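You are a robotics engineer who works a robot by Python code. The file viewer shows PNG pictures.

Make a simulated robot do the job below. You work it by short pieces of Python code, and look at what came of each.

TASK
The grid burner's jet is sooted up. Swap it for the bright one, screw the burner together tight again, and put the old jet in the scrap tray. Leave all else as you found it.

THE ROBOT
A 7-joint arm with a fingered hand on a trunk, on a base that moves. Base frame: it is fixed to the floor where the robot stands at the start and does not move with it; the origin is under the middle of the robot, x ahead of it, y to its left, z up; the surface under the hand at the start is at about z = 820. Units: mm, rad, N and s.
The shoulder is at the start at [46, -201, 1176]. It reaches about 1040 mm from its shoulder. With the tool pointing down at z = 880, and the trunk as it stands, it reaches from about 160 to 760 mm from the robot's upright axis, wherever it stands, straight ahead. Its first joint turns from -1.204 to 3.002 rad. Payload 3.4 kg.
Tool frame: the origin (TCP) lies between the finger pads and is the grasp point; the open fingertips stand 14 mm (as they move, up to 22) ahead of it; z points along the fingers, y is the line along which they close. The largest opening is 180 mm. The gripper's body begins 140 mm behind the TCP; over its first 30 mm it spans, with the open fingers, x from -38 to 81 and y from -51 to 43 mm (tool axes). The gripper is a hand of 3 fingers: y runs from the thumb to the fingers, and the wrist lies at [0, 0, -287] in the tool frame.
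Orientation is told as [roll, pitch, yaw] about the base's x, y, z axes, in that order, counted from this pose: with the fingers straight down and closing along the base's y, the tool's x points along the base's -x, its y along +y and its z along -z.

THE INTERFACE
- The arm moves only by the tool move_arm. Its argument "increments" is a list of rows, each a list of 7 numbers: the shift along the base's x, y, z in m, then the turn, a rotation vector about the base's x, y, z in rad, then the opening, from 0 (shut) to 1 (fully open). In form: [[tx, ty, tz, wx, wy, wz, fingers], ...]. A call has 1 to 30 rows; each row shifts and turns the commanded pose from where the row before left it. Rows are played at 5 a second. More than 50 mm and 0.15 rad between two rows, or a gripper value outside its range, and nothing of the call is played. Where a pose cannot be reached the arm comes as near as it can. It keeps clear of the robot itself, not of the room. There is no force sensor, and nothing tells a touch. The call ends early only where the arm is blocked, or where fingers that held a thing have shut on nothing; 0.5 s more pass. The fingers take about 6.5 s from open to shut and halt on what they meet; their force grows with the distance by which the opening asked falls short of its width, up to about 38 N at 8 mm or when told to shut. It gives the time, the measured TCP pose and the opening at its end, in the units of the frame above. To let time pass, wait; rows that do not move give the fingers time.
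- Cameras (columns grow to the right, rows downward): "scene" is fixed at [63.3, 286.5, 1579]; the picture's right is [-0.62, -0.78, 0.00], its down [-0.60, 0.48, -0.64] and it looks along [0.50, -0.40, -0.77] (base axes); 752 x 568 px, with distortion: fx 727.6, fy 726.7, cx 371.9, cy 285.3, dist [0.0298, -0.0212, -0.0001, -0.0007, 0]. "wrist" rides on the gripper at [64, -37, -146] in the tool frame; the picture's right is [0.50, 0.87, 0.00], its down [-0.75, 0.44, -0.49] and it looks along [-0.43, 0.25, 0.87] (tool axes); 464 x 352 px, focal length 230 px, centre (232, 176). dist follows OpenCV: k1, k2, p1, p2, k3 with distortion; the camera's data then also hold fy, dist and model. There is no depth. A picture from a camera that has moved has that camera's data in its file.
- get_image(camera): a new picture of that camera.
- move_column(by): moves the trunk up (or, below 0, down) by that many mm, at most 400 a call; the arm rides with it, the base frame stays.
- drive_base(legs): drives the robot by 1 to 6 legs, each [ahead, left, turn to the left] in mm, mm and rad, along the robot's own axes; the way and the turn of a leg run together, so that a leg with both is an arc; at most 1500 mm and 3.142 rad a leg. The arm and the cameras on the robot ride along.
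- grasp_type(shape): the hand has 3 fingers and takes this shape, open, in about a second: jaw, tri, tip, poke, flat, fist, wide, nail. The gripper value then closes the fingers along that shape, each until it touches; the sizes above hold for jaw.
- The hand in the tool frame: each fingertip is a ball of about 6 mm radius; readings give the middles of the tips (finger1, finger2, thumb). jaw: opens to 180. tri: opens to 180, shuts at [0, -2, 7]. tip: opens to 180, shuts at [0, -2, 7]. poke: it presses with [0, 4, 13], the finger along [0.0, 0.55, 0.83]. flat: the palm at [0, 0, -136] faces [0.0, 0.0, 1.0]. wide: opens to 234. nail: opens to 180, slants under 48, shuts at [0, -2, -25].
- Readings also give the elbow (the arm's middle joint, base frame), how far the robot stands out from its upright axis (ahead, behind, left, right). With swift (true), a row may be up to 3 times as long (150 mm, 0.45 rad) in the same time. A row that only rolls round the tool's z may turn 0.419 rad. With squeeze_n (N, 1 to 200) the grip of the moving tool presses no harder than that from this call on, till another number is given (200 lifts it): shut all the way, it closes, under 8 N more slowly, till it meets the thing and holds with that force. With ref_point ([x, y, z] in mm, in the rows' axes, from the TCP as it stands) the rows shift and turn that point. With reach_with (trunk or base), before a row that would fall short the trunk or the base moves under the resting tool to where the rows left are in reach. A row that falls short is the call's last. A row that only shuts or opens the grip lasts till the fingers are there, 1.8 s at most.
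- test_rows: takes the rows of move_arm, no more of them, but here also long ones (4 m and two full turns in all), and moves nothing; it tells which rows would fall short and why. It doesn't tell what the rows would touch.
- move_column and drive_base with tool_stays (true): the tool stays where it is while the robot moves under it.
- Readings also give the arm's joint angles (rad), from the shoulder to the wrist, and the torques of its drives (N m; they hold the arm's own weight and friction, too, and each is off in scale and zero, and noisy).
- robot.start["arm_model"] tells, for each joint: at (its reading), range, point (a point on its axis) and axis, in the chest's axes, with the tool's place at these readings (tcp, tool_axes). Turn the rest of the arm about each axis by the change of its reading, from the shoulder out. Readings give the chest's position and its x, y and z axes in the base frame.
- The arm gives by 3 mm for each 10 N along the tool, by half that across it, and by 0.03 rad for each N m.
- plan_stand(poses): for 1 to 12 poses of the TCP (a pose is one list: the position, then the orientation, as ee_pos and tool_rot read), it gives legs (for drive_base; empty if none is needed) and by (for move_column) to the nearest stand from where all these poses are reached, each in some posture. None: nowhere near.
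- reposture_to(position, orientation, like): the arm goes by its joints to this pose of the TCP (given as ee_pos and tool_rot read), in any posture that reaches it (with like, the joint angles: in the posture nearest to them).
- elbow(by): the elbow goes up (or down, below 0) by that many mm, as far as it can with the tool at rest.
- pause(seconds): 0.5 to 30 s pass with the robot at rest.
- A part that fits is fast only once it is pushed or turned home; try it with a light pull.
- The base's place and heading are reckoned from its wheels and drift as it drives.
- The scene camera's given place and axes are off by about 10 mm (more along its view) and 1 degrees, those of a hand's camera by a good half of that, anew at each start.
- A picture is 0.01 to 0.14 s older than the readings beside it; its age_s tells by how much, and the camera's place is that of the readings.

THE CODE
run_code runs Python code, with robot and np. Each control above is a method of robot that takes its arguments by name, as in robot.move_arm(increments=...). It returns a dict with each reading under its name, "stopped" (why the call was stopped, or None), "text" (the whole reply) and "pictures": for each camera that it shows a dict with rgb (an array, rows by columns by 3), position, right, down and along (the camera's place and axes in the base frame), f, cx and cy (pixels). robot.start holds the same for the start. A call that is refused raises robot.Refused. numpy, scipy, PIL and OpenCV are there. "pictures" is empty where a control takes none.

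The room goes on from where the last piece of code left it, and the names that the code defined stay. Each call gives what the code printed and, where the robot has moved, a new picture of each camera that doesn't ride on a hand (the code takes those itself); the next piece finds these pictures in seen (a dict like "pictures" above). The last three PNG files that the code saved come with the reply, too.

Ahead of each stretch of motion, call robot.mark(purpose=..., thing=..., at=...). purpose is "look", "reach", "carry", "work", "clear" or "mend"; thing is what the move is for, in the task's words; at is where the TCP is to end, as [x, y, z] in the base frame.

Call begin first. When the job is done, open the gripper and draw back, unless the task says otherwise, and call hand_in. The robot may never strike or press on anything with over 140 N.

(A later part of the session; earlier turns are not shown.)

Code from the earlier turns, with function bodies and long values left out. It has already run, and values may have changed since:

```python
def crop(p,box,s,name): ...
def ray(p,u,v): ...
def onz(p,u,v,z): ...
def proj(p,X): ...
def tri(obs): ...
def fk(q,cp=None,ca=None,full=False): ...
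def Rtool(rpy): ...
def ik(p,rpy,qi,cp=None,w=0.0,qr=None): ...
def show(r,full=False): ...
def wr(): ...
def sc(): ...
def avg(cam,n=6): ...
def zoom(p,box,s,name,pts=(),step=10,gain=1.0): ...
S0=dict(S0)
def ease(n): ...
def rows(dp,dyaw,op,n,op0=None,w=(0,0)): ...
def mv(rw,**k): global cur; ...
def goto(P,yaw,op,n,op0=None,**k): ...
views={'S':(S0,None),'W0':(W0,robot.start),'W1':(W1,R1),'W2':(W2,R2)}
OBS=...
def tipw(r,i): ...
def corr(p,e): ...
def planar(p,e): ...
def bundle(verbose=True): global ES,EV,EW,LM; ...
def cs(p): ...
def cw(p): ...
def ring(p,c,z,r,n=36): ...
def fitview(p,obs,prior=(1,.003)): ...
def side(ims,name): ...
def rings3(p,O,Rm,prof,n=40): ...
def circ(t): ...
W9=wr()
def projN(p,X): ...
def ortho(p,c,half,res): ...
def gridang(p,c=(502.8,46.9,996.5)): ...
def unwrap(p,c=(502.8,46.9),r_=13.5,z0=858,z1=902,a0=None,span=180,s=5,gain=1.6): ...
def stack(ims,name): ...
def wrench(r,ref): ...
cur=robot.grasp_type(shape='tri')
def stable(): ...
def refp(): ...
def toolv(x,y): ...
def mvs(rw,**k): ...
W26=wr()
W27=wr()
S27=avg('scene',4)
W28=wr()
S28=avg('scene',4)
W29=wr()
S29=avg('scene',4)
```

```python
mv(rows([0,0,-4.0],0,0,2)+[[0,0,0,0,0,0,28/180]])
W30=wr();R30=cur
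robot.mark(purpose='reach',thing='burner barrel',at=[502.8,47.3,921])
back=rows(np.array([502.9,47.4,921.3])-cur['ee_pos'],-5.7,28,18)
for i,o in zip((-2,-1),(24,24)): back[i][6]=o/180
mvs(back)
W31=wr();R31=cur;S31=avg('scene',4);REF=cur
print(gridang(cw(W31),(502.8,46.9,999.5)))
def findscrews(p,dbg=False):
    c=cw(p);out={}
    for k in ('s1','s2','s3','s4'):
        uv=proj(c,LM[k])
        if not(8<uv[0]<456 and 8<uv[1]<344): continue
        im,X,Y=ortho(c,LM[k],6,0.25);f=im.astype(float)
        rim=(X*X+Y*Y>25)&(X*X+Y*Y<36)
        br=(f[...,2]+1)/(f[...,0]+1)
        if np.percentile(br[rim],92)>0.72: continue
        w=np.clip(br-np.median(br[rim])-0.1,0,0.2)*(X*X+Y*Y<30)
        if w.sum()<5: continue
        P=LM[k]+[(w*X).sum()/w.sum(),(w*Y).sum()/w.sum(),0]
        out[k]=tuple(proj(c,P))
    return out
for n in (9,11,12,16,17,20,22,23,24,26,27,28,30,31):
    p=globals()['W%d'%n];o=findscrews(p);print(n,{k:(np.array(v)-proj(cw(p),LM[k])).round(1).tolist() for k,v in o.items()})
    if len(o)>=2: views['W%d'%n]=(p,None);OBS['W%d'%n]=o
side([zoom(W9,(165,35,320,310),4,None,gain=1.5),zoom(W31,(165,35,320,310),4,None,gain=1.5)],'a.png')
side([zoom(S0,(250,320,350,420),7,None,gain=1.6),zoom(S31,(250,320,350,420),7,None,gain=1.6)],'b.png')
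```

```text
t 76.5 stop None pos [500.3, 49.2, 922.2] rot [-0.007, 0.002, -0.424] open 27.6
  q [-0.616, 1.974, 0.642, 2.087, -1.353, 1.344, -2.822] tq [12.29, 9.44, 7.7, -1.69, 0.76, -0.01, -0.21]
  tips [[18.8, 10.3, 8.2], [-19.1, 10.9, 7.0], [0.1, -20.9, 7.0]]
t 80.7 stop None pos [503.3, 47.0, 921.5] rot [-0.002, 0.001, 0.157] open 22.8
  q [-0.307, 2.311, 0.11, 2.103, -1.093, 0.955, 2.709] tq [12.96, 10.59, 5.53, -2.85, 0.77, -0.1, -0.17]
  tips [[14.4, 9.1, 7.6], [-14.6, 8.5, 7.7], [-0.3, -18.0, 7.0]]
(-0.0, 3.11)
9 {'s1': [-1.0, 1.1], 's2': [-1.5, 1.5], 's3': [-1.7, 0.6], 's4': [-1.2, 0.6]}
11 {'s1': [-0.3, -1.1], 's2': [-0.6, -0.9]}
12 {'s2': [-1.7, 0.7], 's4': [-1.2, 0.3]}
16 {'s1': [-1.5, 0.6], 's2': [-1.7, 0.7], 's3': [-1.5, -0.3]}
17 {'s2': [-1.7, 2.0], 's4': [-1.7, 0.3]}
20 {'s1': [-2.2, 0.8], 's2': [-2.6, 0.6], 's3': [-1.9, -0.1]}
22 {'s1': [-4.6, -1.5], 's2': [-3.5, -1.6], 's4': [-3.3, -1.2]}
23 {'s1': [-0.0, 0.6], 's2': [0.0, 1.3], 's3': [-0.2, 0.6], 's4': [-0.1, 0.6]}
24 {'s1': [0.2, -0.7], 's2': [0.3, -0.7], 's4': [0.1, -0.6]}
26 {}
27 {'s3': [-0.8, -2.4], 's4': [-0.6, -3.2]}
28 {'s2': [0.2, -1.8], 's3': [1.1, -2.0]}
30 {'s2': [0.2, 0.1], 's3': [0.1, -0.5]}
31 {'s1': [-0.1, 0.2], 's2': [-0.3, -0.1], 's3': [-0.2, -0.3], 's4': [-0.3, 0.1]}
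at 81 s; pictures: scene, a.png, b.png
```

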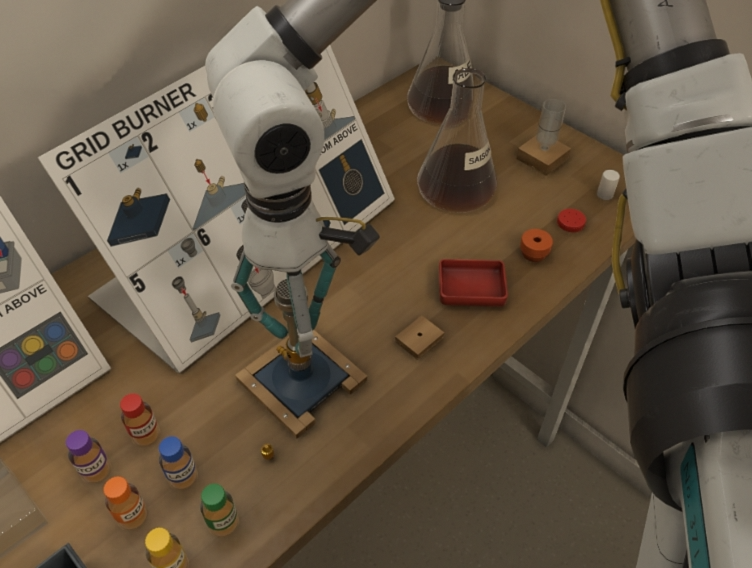

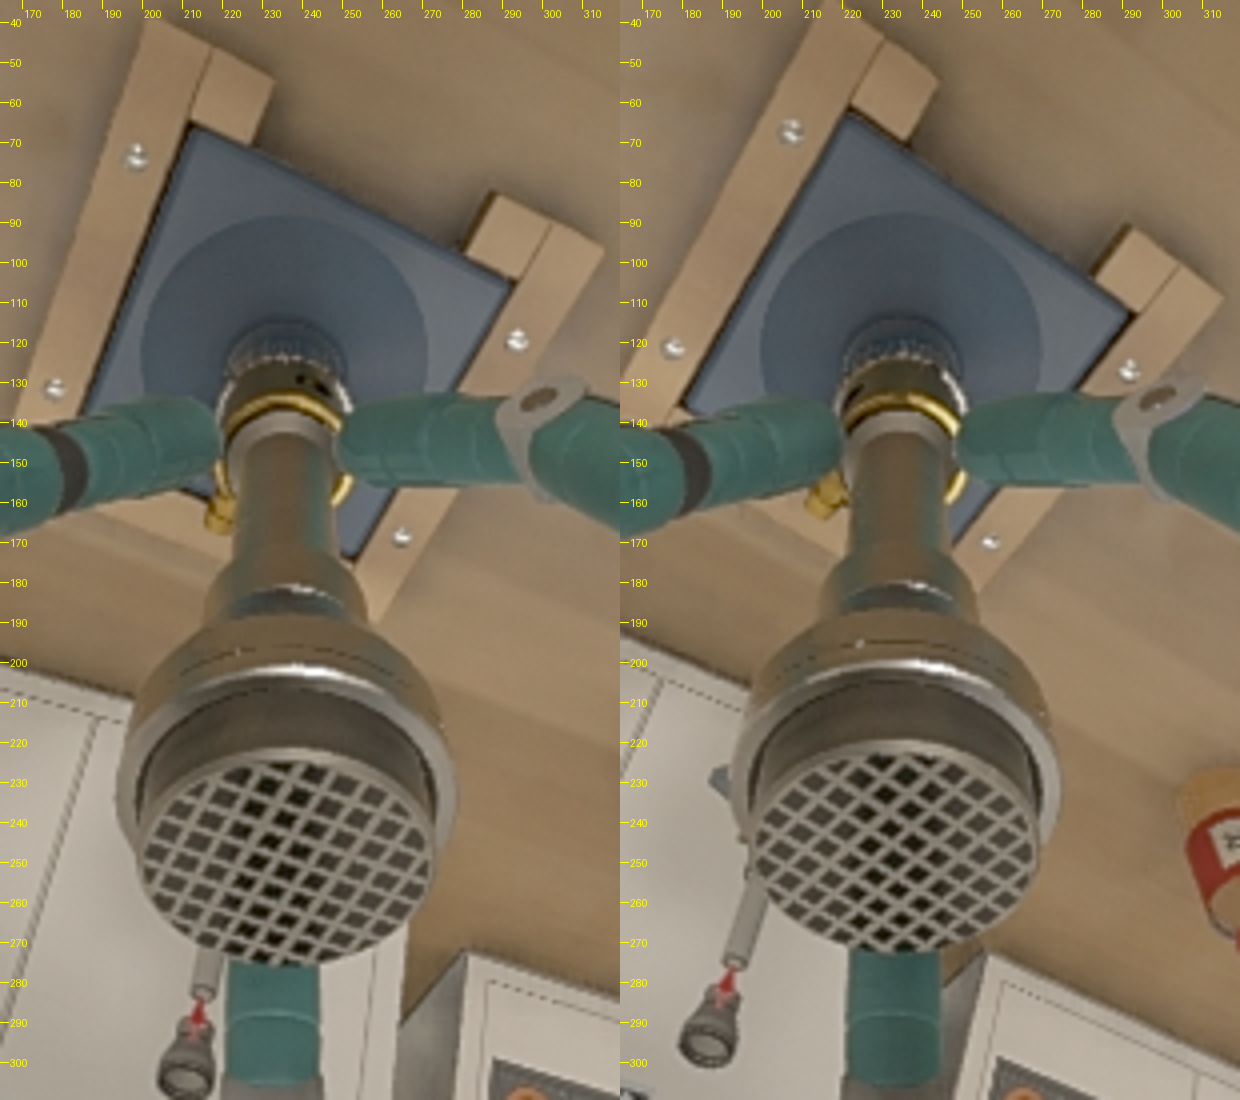

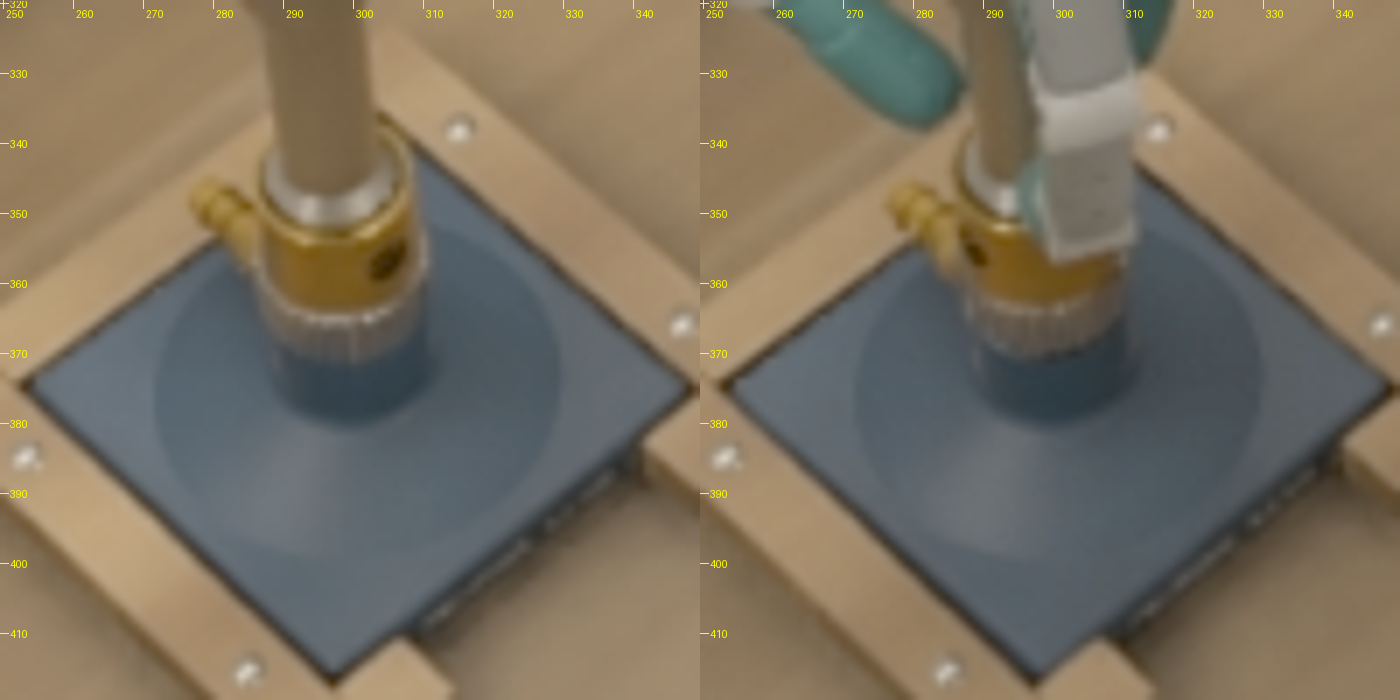

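```python
mv([[0,0,0,0,0,0,0.0]],squeeze_n=8)
W32=wr();R32=cur
robot.mark(purpose='work',thing='burner barrel',at=[502.8,47.3,925])
if stable():
    mvs(rows([0,0,3.8],2.4,0,11),ref_point=toolv(-0.3,-0.3));stable()
W33=wr();R33=cur;S33=avg('scene',4)
print(gridang(cw(W33),(502.8,46.9,1002)),(0+np.degrees(2.4))%90)
side([zoom(W32,(165,35,320,310),4,None,gain=1.5),zoom(W33,(165,35,320,310),4,None,gain=1.5)],'a.png')
side([zoom(S31,(250,320,350,420),7,None,gain=1.6),zoom(S33,(250,320,350,420),7,None,gain=1.6)],'b.png')
```

```text
t 81.9 stop None pos [503.4, 47.1, 921.1] rot [-0.003, 0.001, 0.16] open 14.5
  q [-0.309, 2.309, 0.11, 2.105, -1.093, 0.953, 2.707] tq [13.32, 10.29, 6.26, -2.86, 0.68, -0.03, -0.21]
  tips [[9.9, 5.3, 7.4], [-12.5, 7.3, 7.6], [0.1, -12.3, 5.9]]
   circ [-1.8  0.3] 12.8 [ 23. 147. -81.] gaps [104. 124. 132.] wrench [-0.2  -0.42  1.36  0.05 -0.14  0.04]
t 84.7 stop None pos [501.9, 47.1, 924.2] rot [0.002, -0.005, 2.561] open 13.7
  q [-0.435, 2.072, 0.394, 2.089, -1.271, 1.211, 0.421] tq [13.73, 10.84, 8.42, -1.6, 1.1, 0.23, -0.25]
  tips [[10.5, 5.1, 7.7], [-11.2, 7.8, 7.1], [0.1, -12.3, 5.9]]
   circ [-1.1  0.2] 12.6 [ 23. 143. -84.] gaps [107. 120. 133.] wrench [-3.09 -0.79  5.95 -0.04 -0.73  0.09]
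(45.0, 3.06) 47.50987083139756
at 85 s; pictures: scene, a.png, b.png
```

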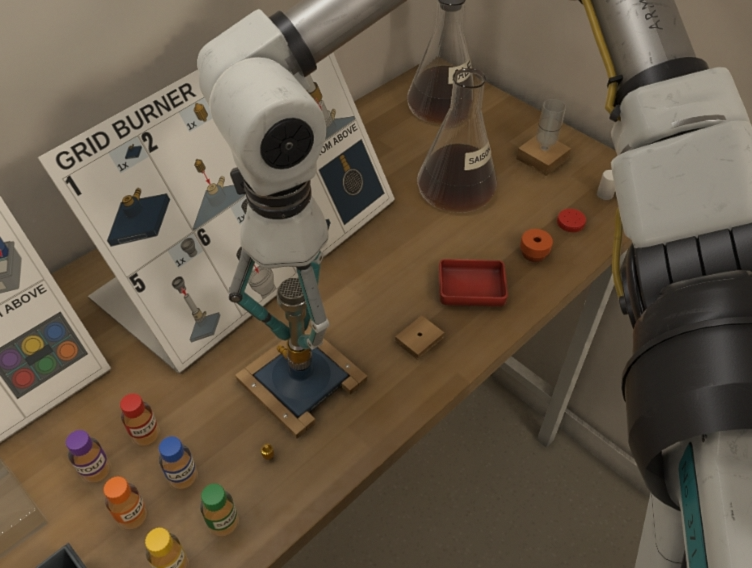

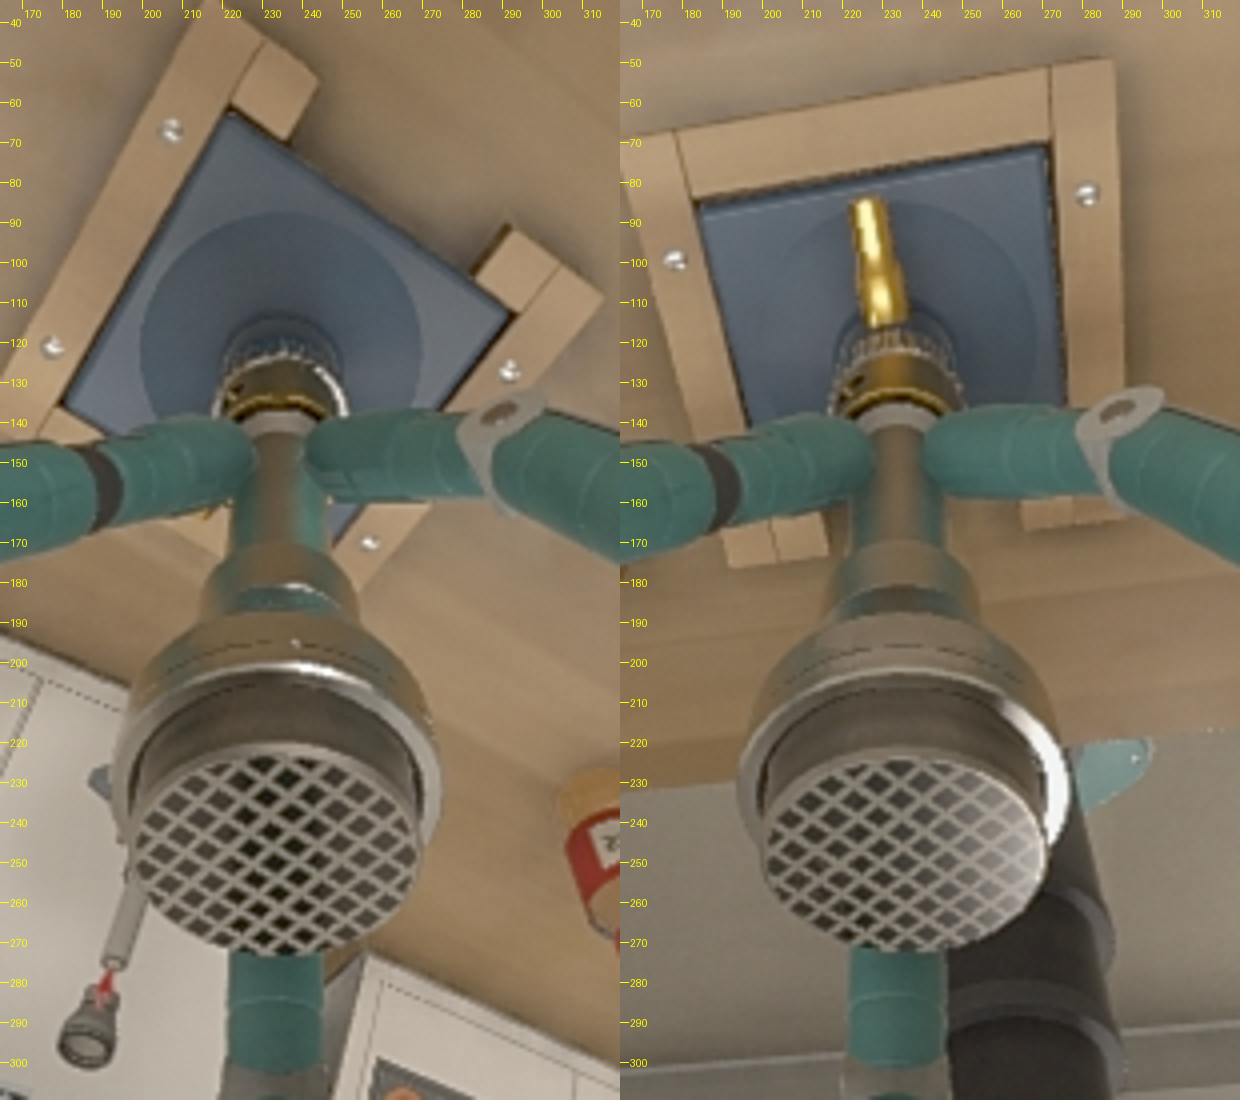

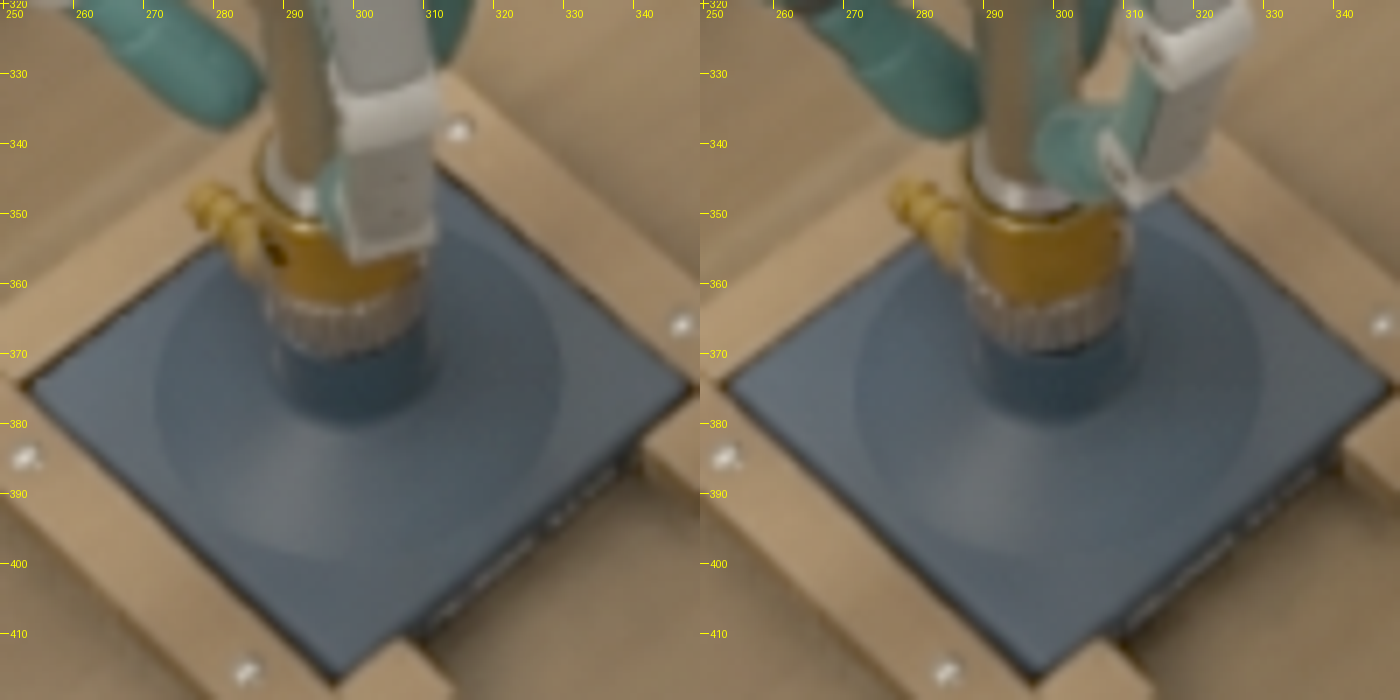

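```python
mvs(rows([0.3,0,1.5],3.3,0,13),ref_point=toolv(-0.3,-0.3));stable()
W34=wr();R34=cur;S34=avg('scene',4)
print(gridang(cw(W34),(502.8,46.9,1002)),(45+np.degrees(3.3))%90, wrench(cur,R30))
side([zoom(W33,(165,35,320,310),4,None,gain=1.5),zoom(W34,(165,35,320,310),4,None,gain=1.5)],'a.png')
side([zoom(S31,(250,320,350,420),7,None,gain=1.6),zoom(S34,(250,320,350,420),7,None,gain=1.6)],'b.png')
```

```text
t 88.0 stop None pos [504.1, 46.7, 925.4] rot [-0.003, -0.001, -0.424] open 12.2
  q [-0.595, 1.972, 0.625, 2.082, -1.349, 1.346, -2.834] tq [14.29, 9.88, 9.88, -2.14, 1.12, 0.16, -0.26]
  tips [[10.0, 6.2, 7.0], [-11.8, 7.1, 7.8], [0.5, -12.0, 7.1]]
   circ [-1.2  0.4] 12.6 [ 27. 148. -82.] gaps [109. 121. 130.] wrench [-1.72 -2.62  9.13  0.55 -0.55  0.1 ]
(50.2, 3.04) 54.07607239317164 [ 0.12 -0.47  6.77 -0.02  0.    0.05]
at 88 s; pictures: scene, a.png, b.png
```

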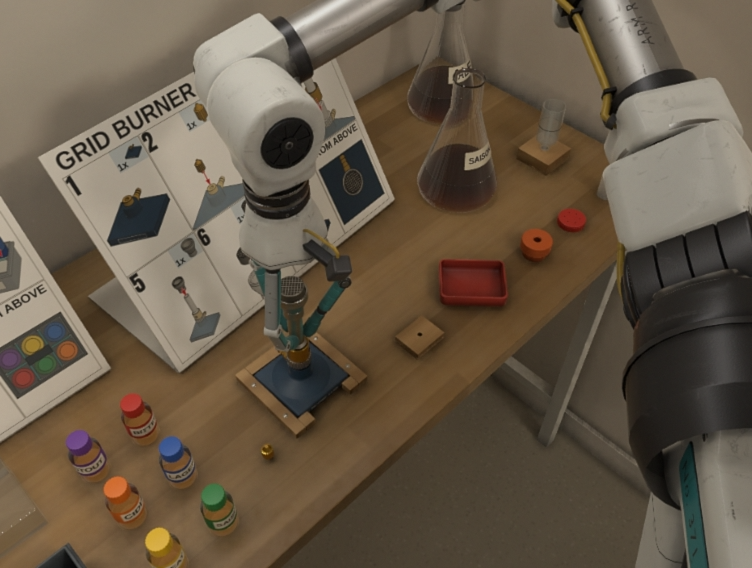

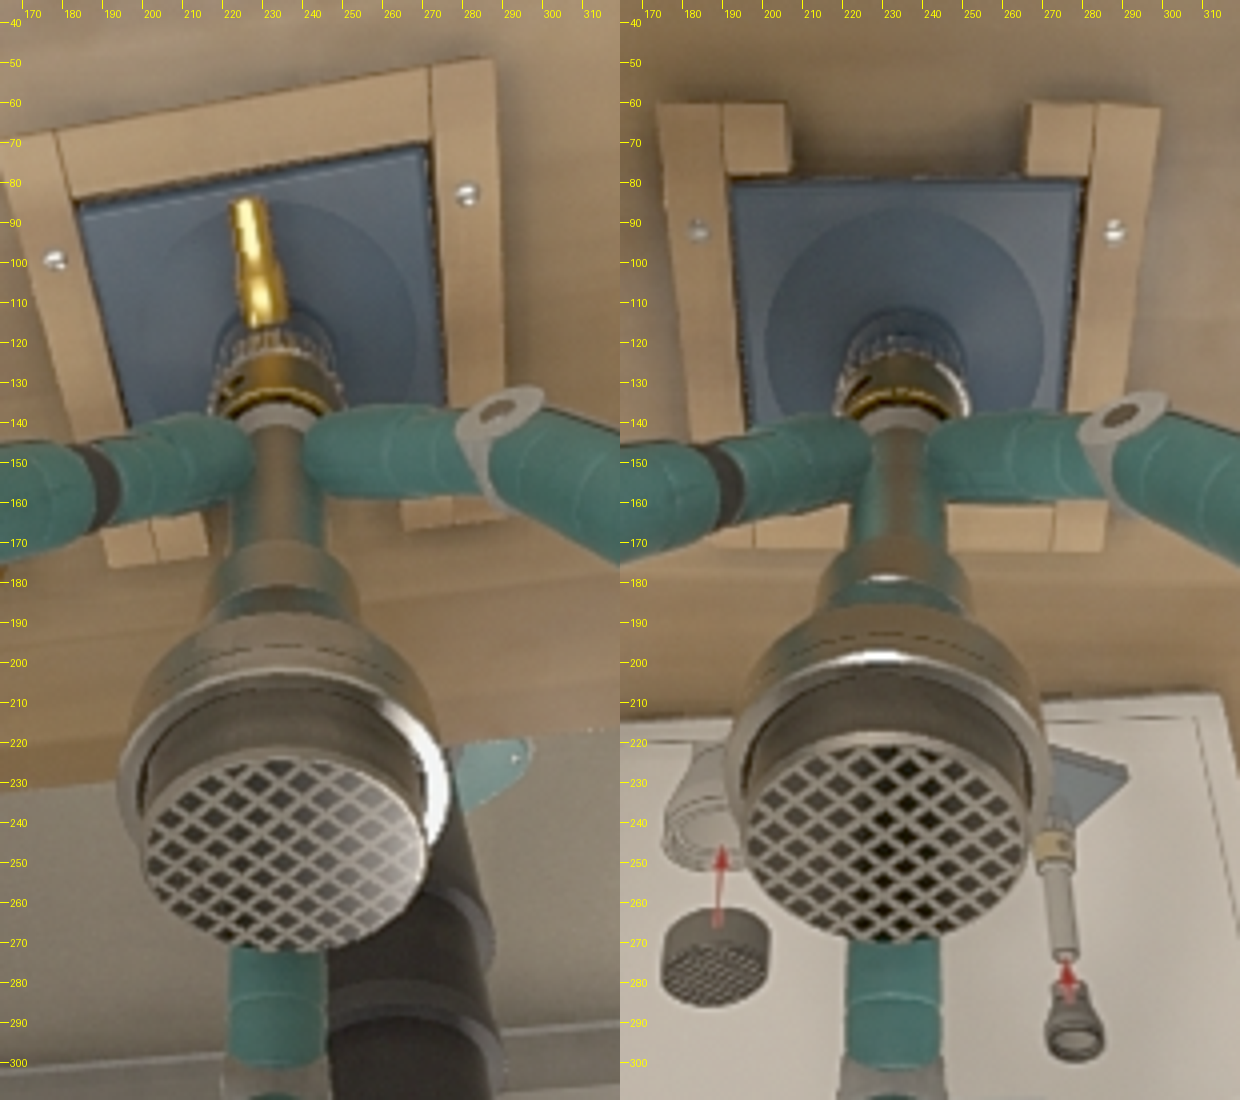

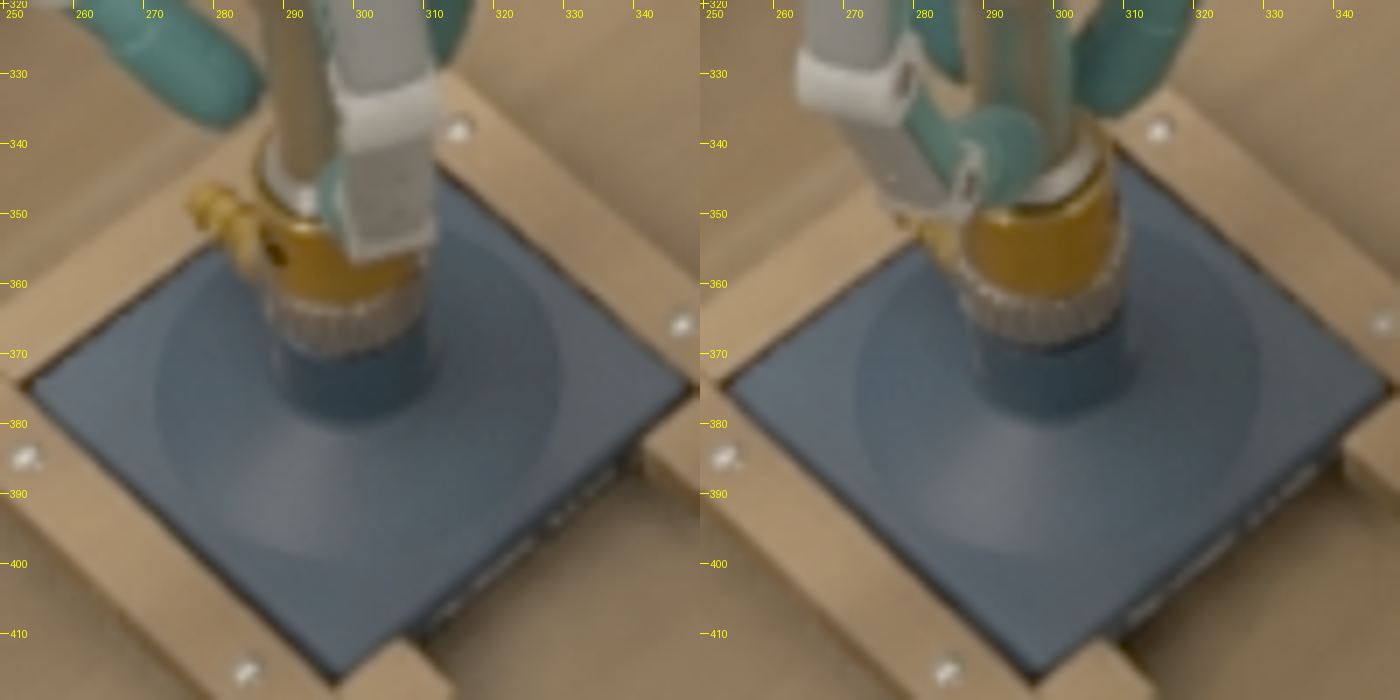

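```python
mv(rows([0,0,-3.3],0,0,2)+[[0,0,0,0,0,0,28/180]])
R35=cur
robot.mark(purpose='reach',thing='burner barrel',at=[503.2,47.1,923])
back=rows([-0.3,0.1,-0.5],-5.7,28,18)
for i,o in zip((-2,-1),(24,24)): back[i][6]=o/180
mvs(back)
W36=wr();R36=cur;S36=avg('scene',4);REF=cur
print(gridang(cw(W36),(502.8,46.9,1000.5)))
side([zoom(W31,(165,35,320,310),4,None,gain=1.5),zoom(W36,(165,35,320,310),4,None,gain=1.5)],'a.png')
side([zoom(S0,(270,330,330,390),8,None,gain=1.6),zoom(S31,(270,330,330,390),8,None,gain=1.6),zoom(S36,(270,330,330,390),8,None,gain=1.6)],'b.png')
```

```text
t 89.4 stop None pos [503.2, 46.7, 923.6] rot [-0.003, -0.001, -0.425] open 27.4
  q [-0.599, 1.972, 0.623, 2.082, -1.351, 1.342, -2.833] tq [12.4, 9.36, 7.84, -1.43, 0.81, 0.0, -0.2]
  tips [[17.1, 10.3, 7.3], [-17.8, 11.4, 8.7], [0.4, -20.4, 7.5]]
t 93.6 stop None pos [503.2, 46.5, 923.8] rot [0.001, 0.0, 0.161] open 23.8
  q [-0.309, 2.292, 0.126, 2.103, -1.105, 0.972, 2.714] tq [12.25, 10.66, 6.02, -2.51, 0.6, -0.1, -0.16]
  tips [[16.2, 9.3, 7.2], [-15.7, 9.5, 7.3], [0.1, -18.4, 7.0]]
(51.8, 3.09)
at 94 s; pictures: scene, a.png, b.png
```

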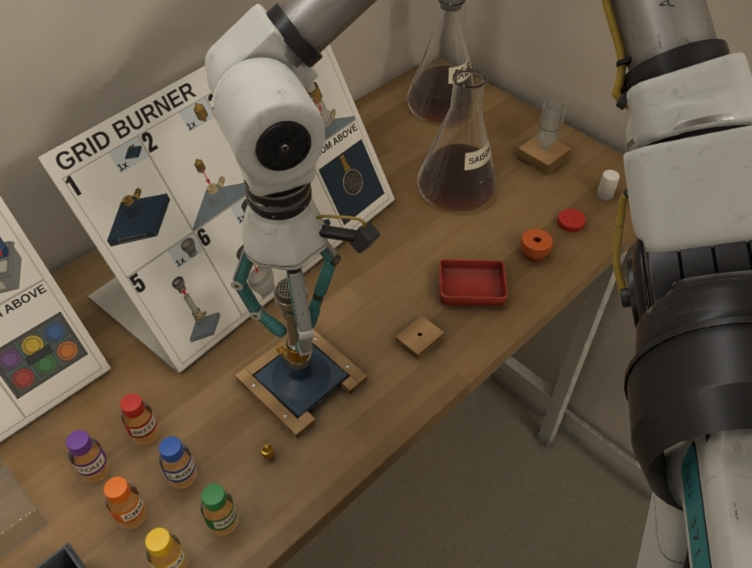

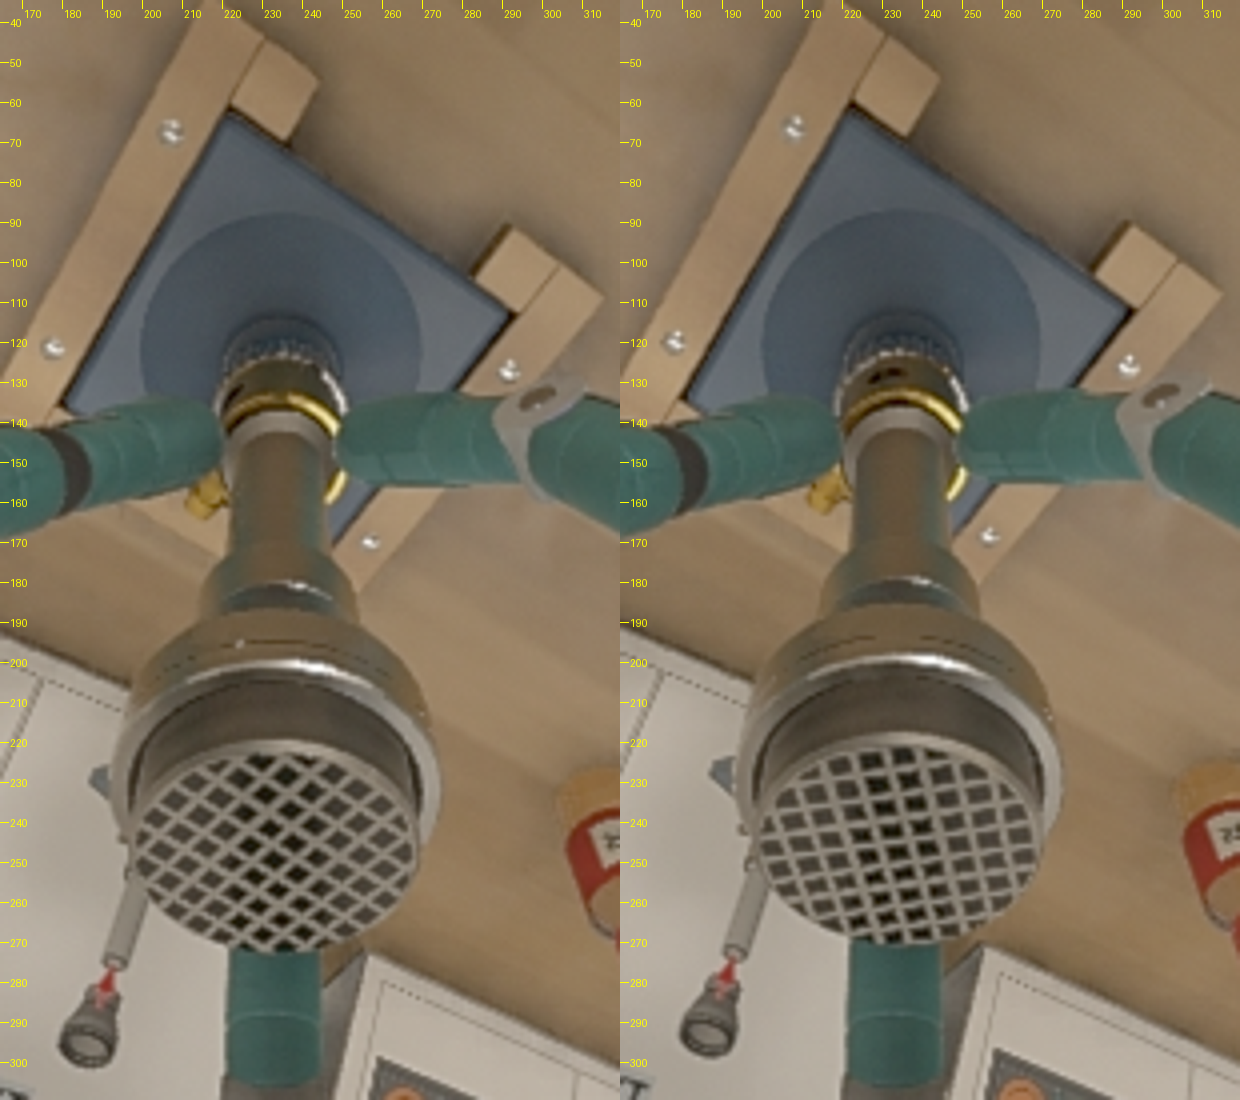

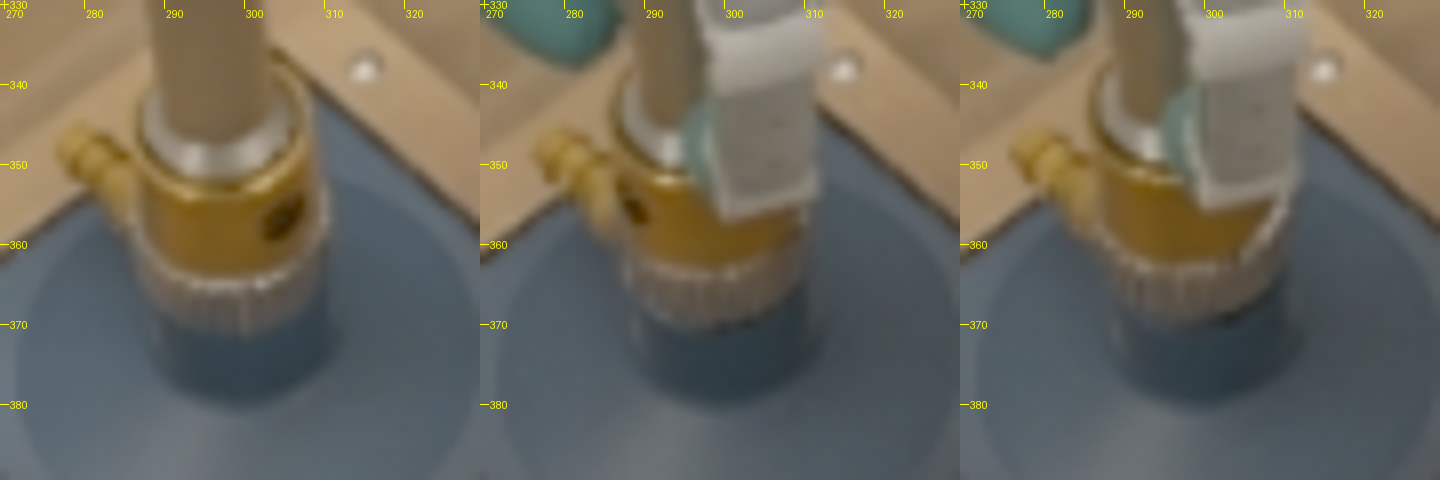

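```python
mv([[0,0,0,0,0,0,0.0]],squeeze_n=8)
W37=wr();R37=cur
robot.mark(purpose='work',thing='burner barrel',at=[503,47,927])
if stable():
    mvs(rows([0,0,4.2],2.9,0,12),ref_point=toolv(-0.3,-0.3));stable()
W38=wr();R38=cur;S38=avg('scene',4)
print(gridang(cw(W38),(502.8,46.9,1003)),(51.8+np.degrees(2.9))%90,wrench(cur,R33))
side([zoom(W37,(165,35,320,310),4,None,gain=1.5),zoom(W38,(165,35,320,310),4,None,gain=1.5)],'a.png')
side([zoom(S36,(250,320,350,420),7,None,gain=1.6),zoom(S38,(250,320,350,420),7,None,gain=1.6)],'b.png')
```

```text
t 94.8 stop None pos [503.2, 46.6, 923.1] rot [0.001, 0.001, 0.163] open 14.6
  q [-0.311, 2.292, 0.126, 2.103, -1.107, 0.97, 2.712] tq [12.68, 10.13, 6.25, -2.35, 0.72, 0.12, -0.15]
  tips [[9.4, 5.9, 6.6], [-12.3, 6.8, 6.3], [-0.2, -12.1, 5.8]]
   circ [-1.7  0.3] 12.5 [ 27. 148. -83.] gaps [110. 121. 129.] wrench [-0.45 -1.23  1.53  0.19  0.05 -0.01]
t 97.7 stop None pos [503.5, 46.1, 927.6] rot [-0.001, -0.004, 3.054] open 14.0
  q [-0.463, 2.039, 0.449, 2.086, -1.29, 1.255, -0.066] tq [13.54, 10.59, 8.25, -1.66, 0.8, 0.06, -0.22]
  tips [[11.5, 5.4, 7.6], [-11.2, 6.7, 6.5], [0.3, -11.2, 7.1]]
   circ [-0.1  1.2] 12.4 [ 20. 153. -88.] gaps [108. 133. 119.] wrench [-2.01 -1.16  5.03  0.2  -0.56  0.06]
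(41.6, 3.15) 37.95776058793871 [ 0.46  0.13 -1.44  0.1  -0.11 -0.03]
at 98 s; pictures: scene, a.png, b.png
```

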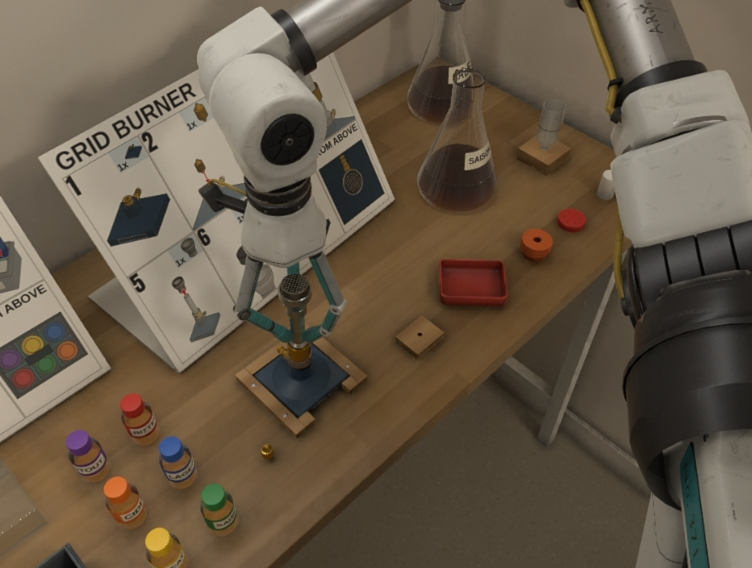

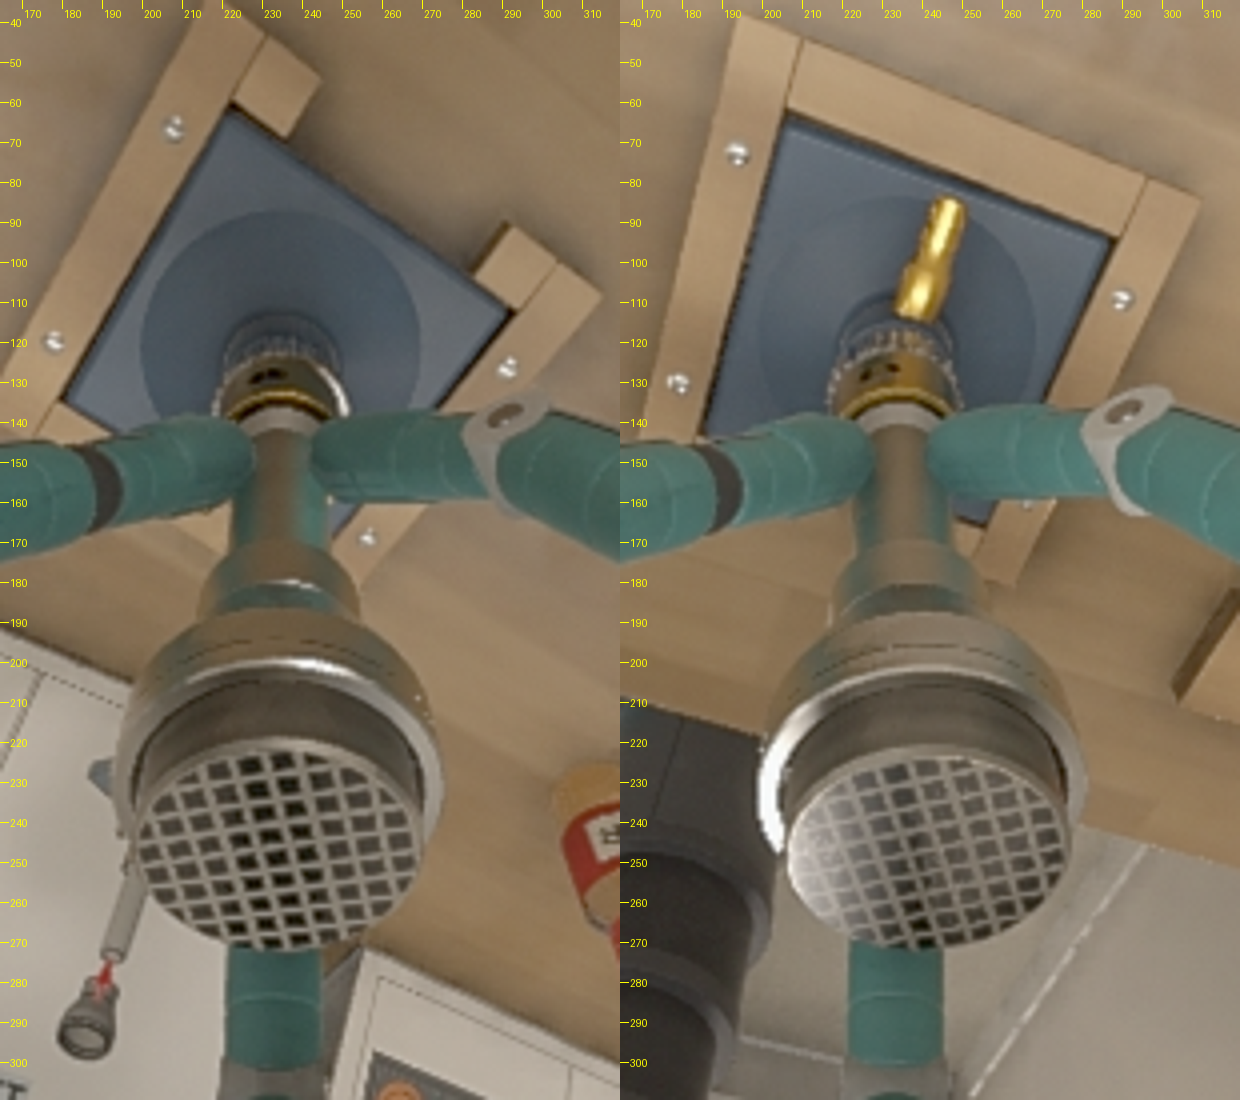

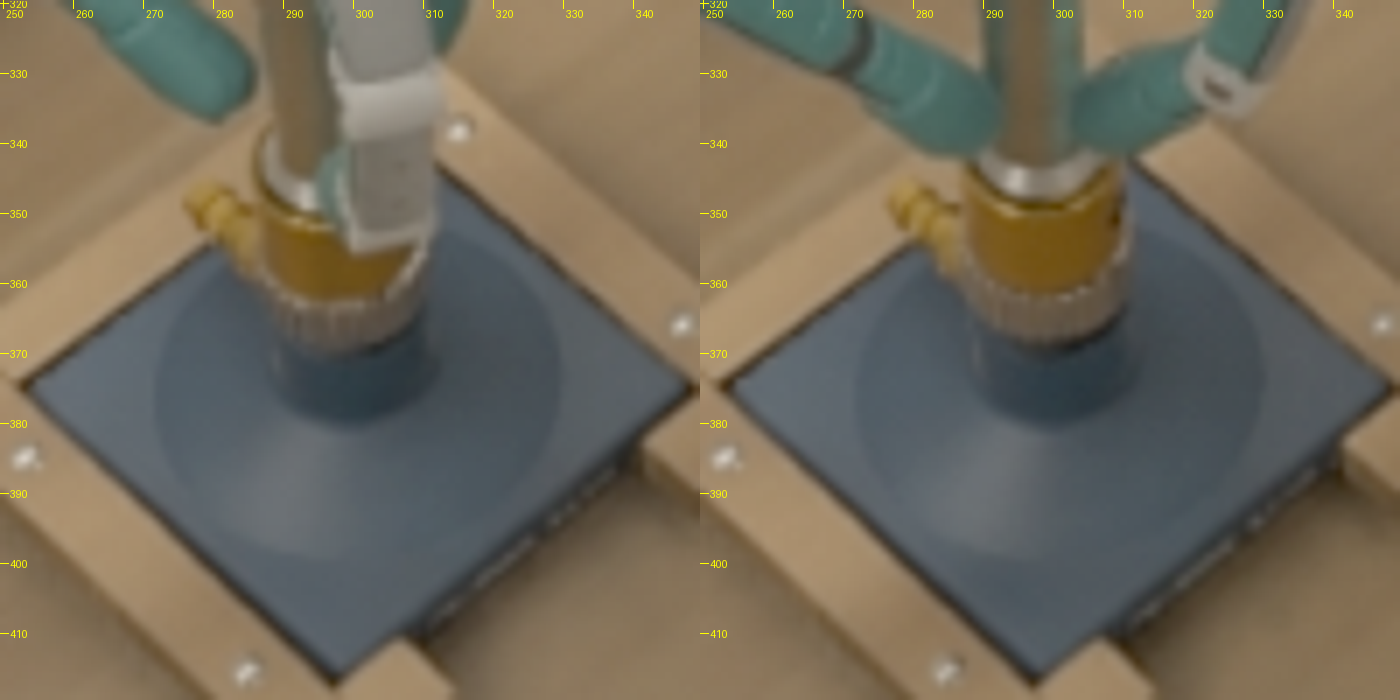

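```python
robot.mark(purpose='carry',thing='burner barrel',at=[503,47,933])
mv(rows([0.3,0.8,5],0,0,3));stable()
W39=wr();R39=cur;S39=avg('scene',4)
side([zoom(W38,(165,35,320,310),4,None,gain=1.5),zoom(W39,(165,35,320,310),4,None,gain=1.5)],'a.png')
side([zoom(S38,(250,260,350,420),6,None,gain=1.6),zoom(S39,(250,260,350,420),6,None,gain=1.6)],'b.png')
```

```text
t 98.9 stop None pos [504.5, 45.6, 933.5] rot [0.001, -0.006, 3.053] open 13.1
  q [-0.456, 2.044, 0.454, 2.082, -1.278, 1.264, -0.068] tq [13.36, 10.29, 8.23, -1.86, 0.89, 0.05, -0.16]
  tips [[10.1, 5.9, 6.8], [-12.4, 5.6, 7.4], [0.3, -11.2, 7.1]]
   circ [-1.1  1. ] 12.2 [ 24. 158. -83.] gaps [107. 134. 119.] wrench [-1.8  -1.31  4.92  0.27 -0.42  0.  ]
at 99 s; pictures: scene, a.png, b.png
```

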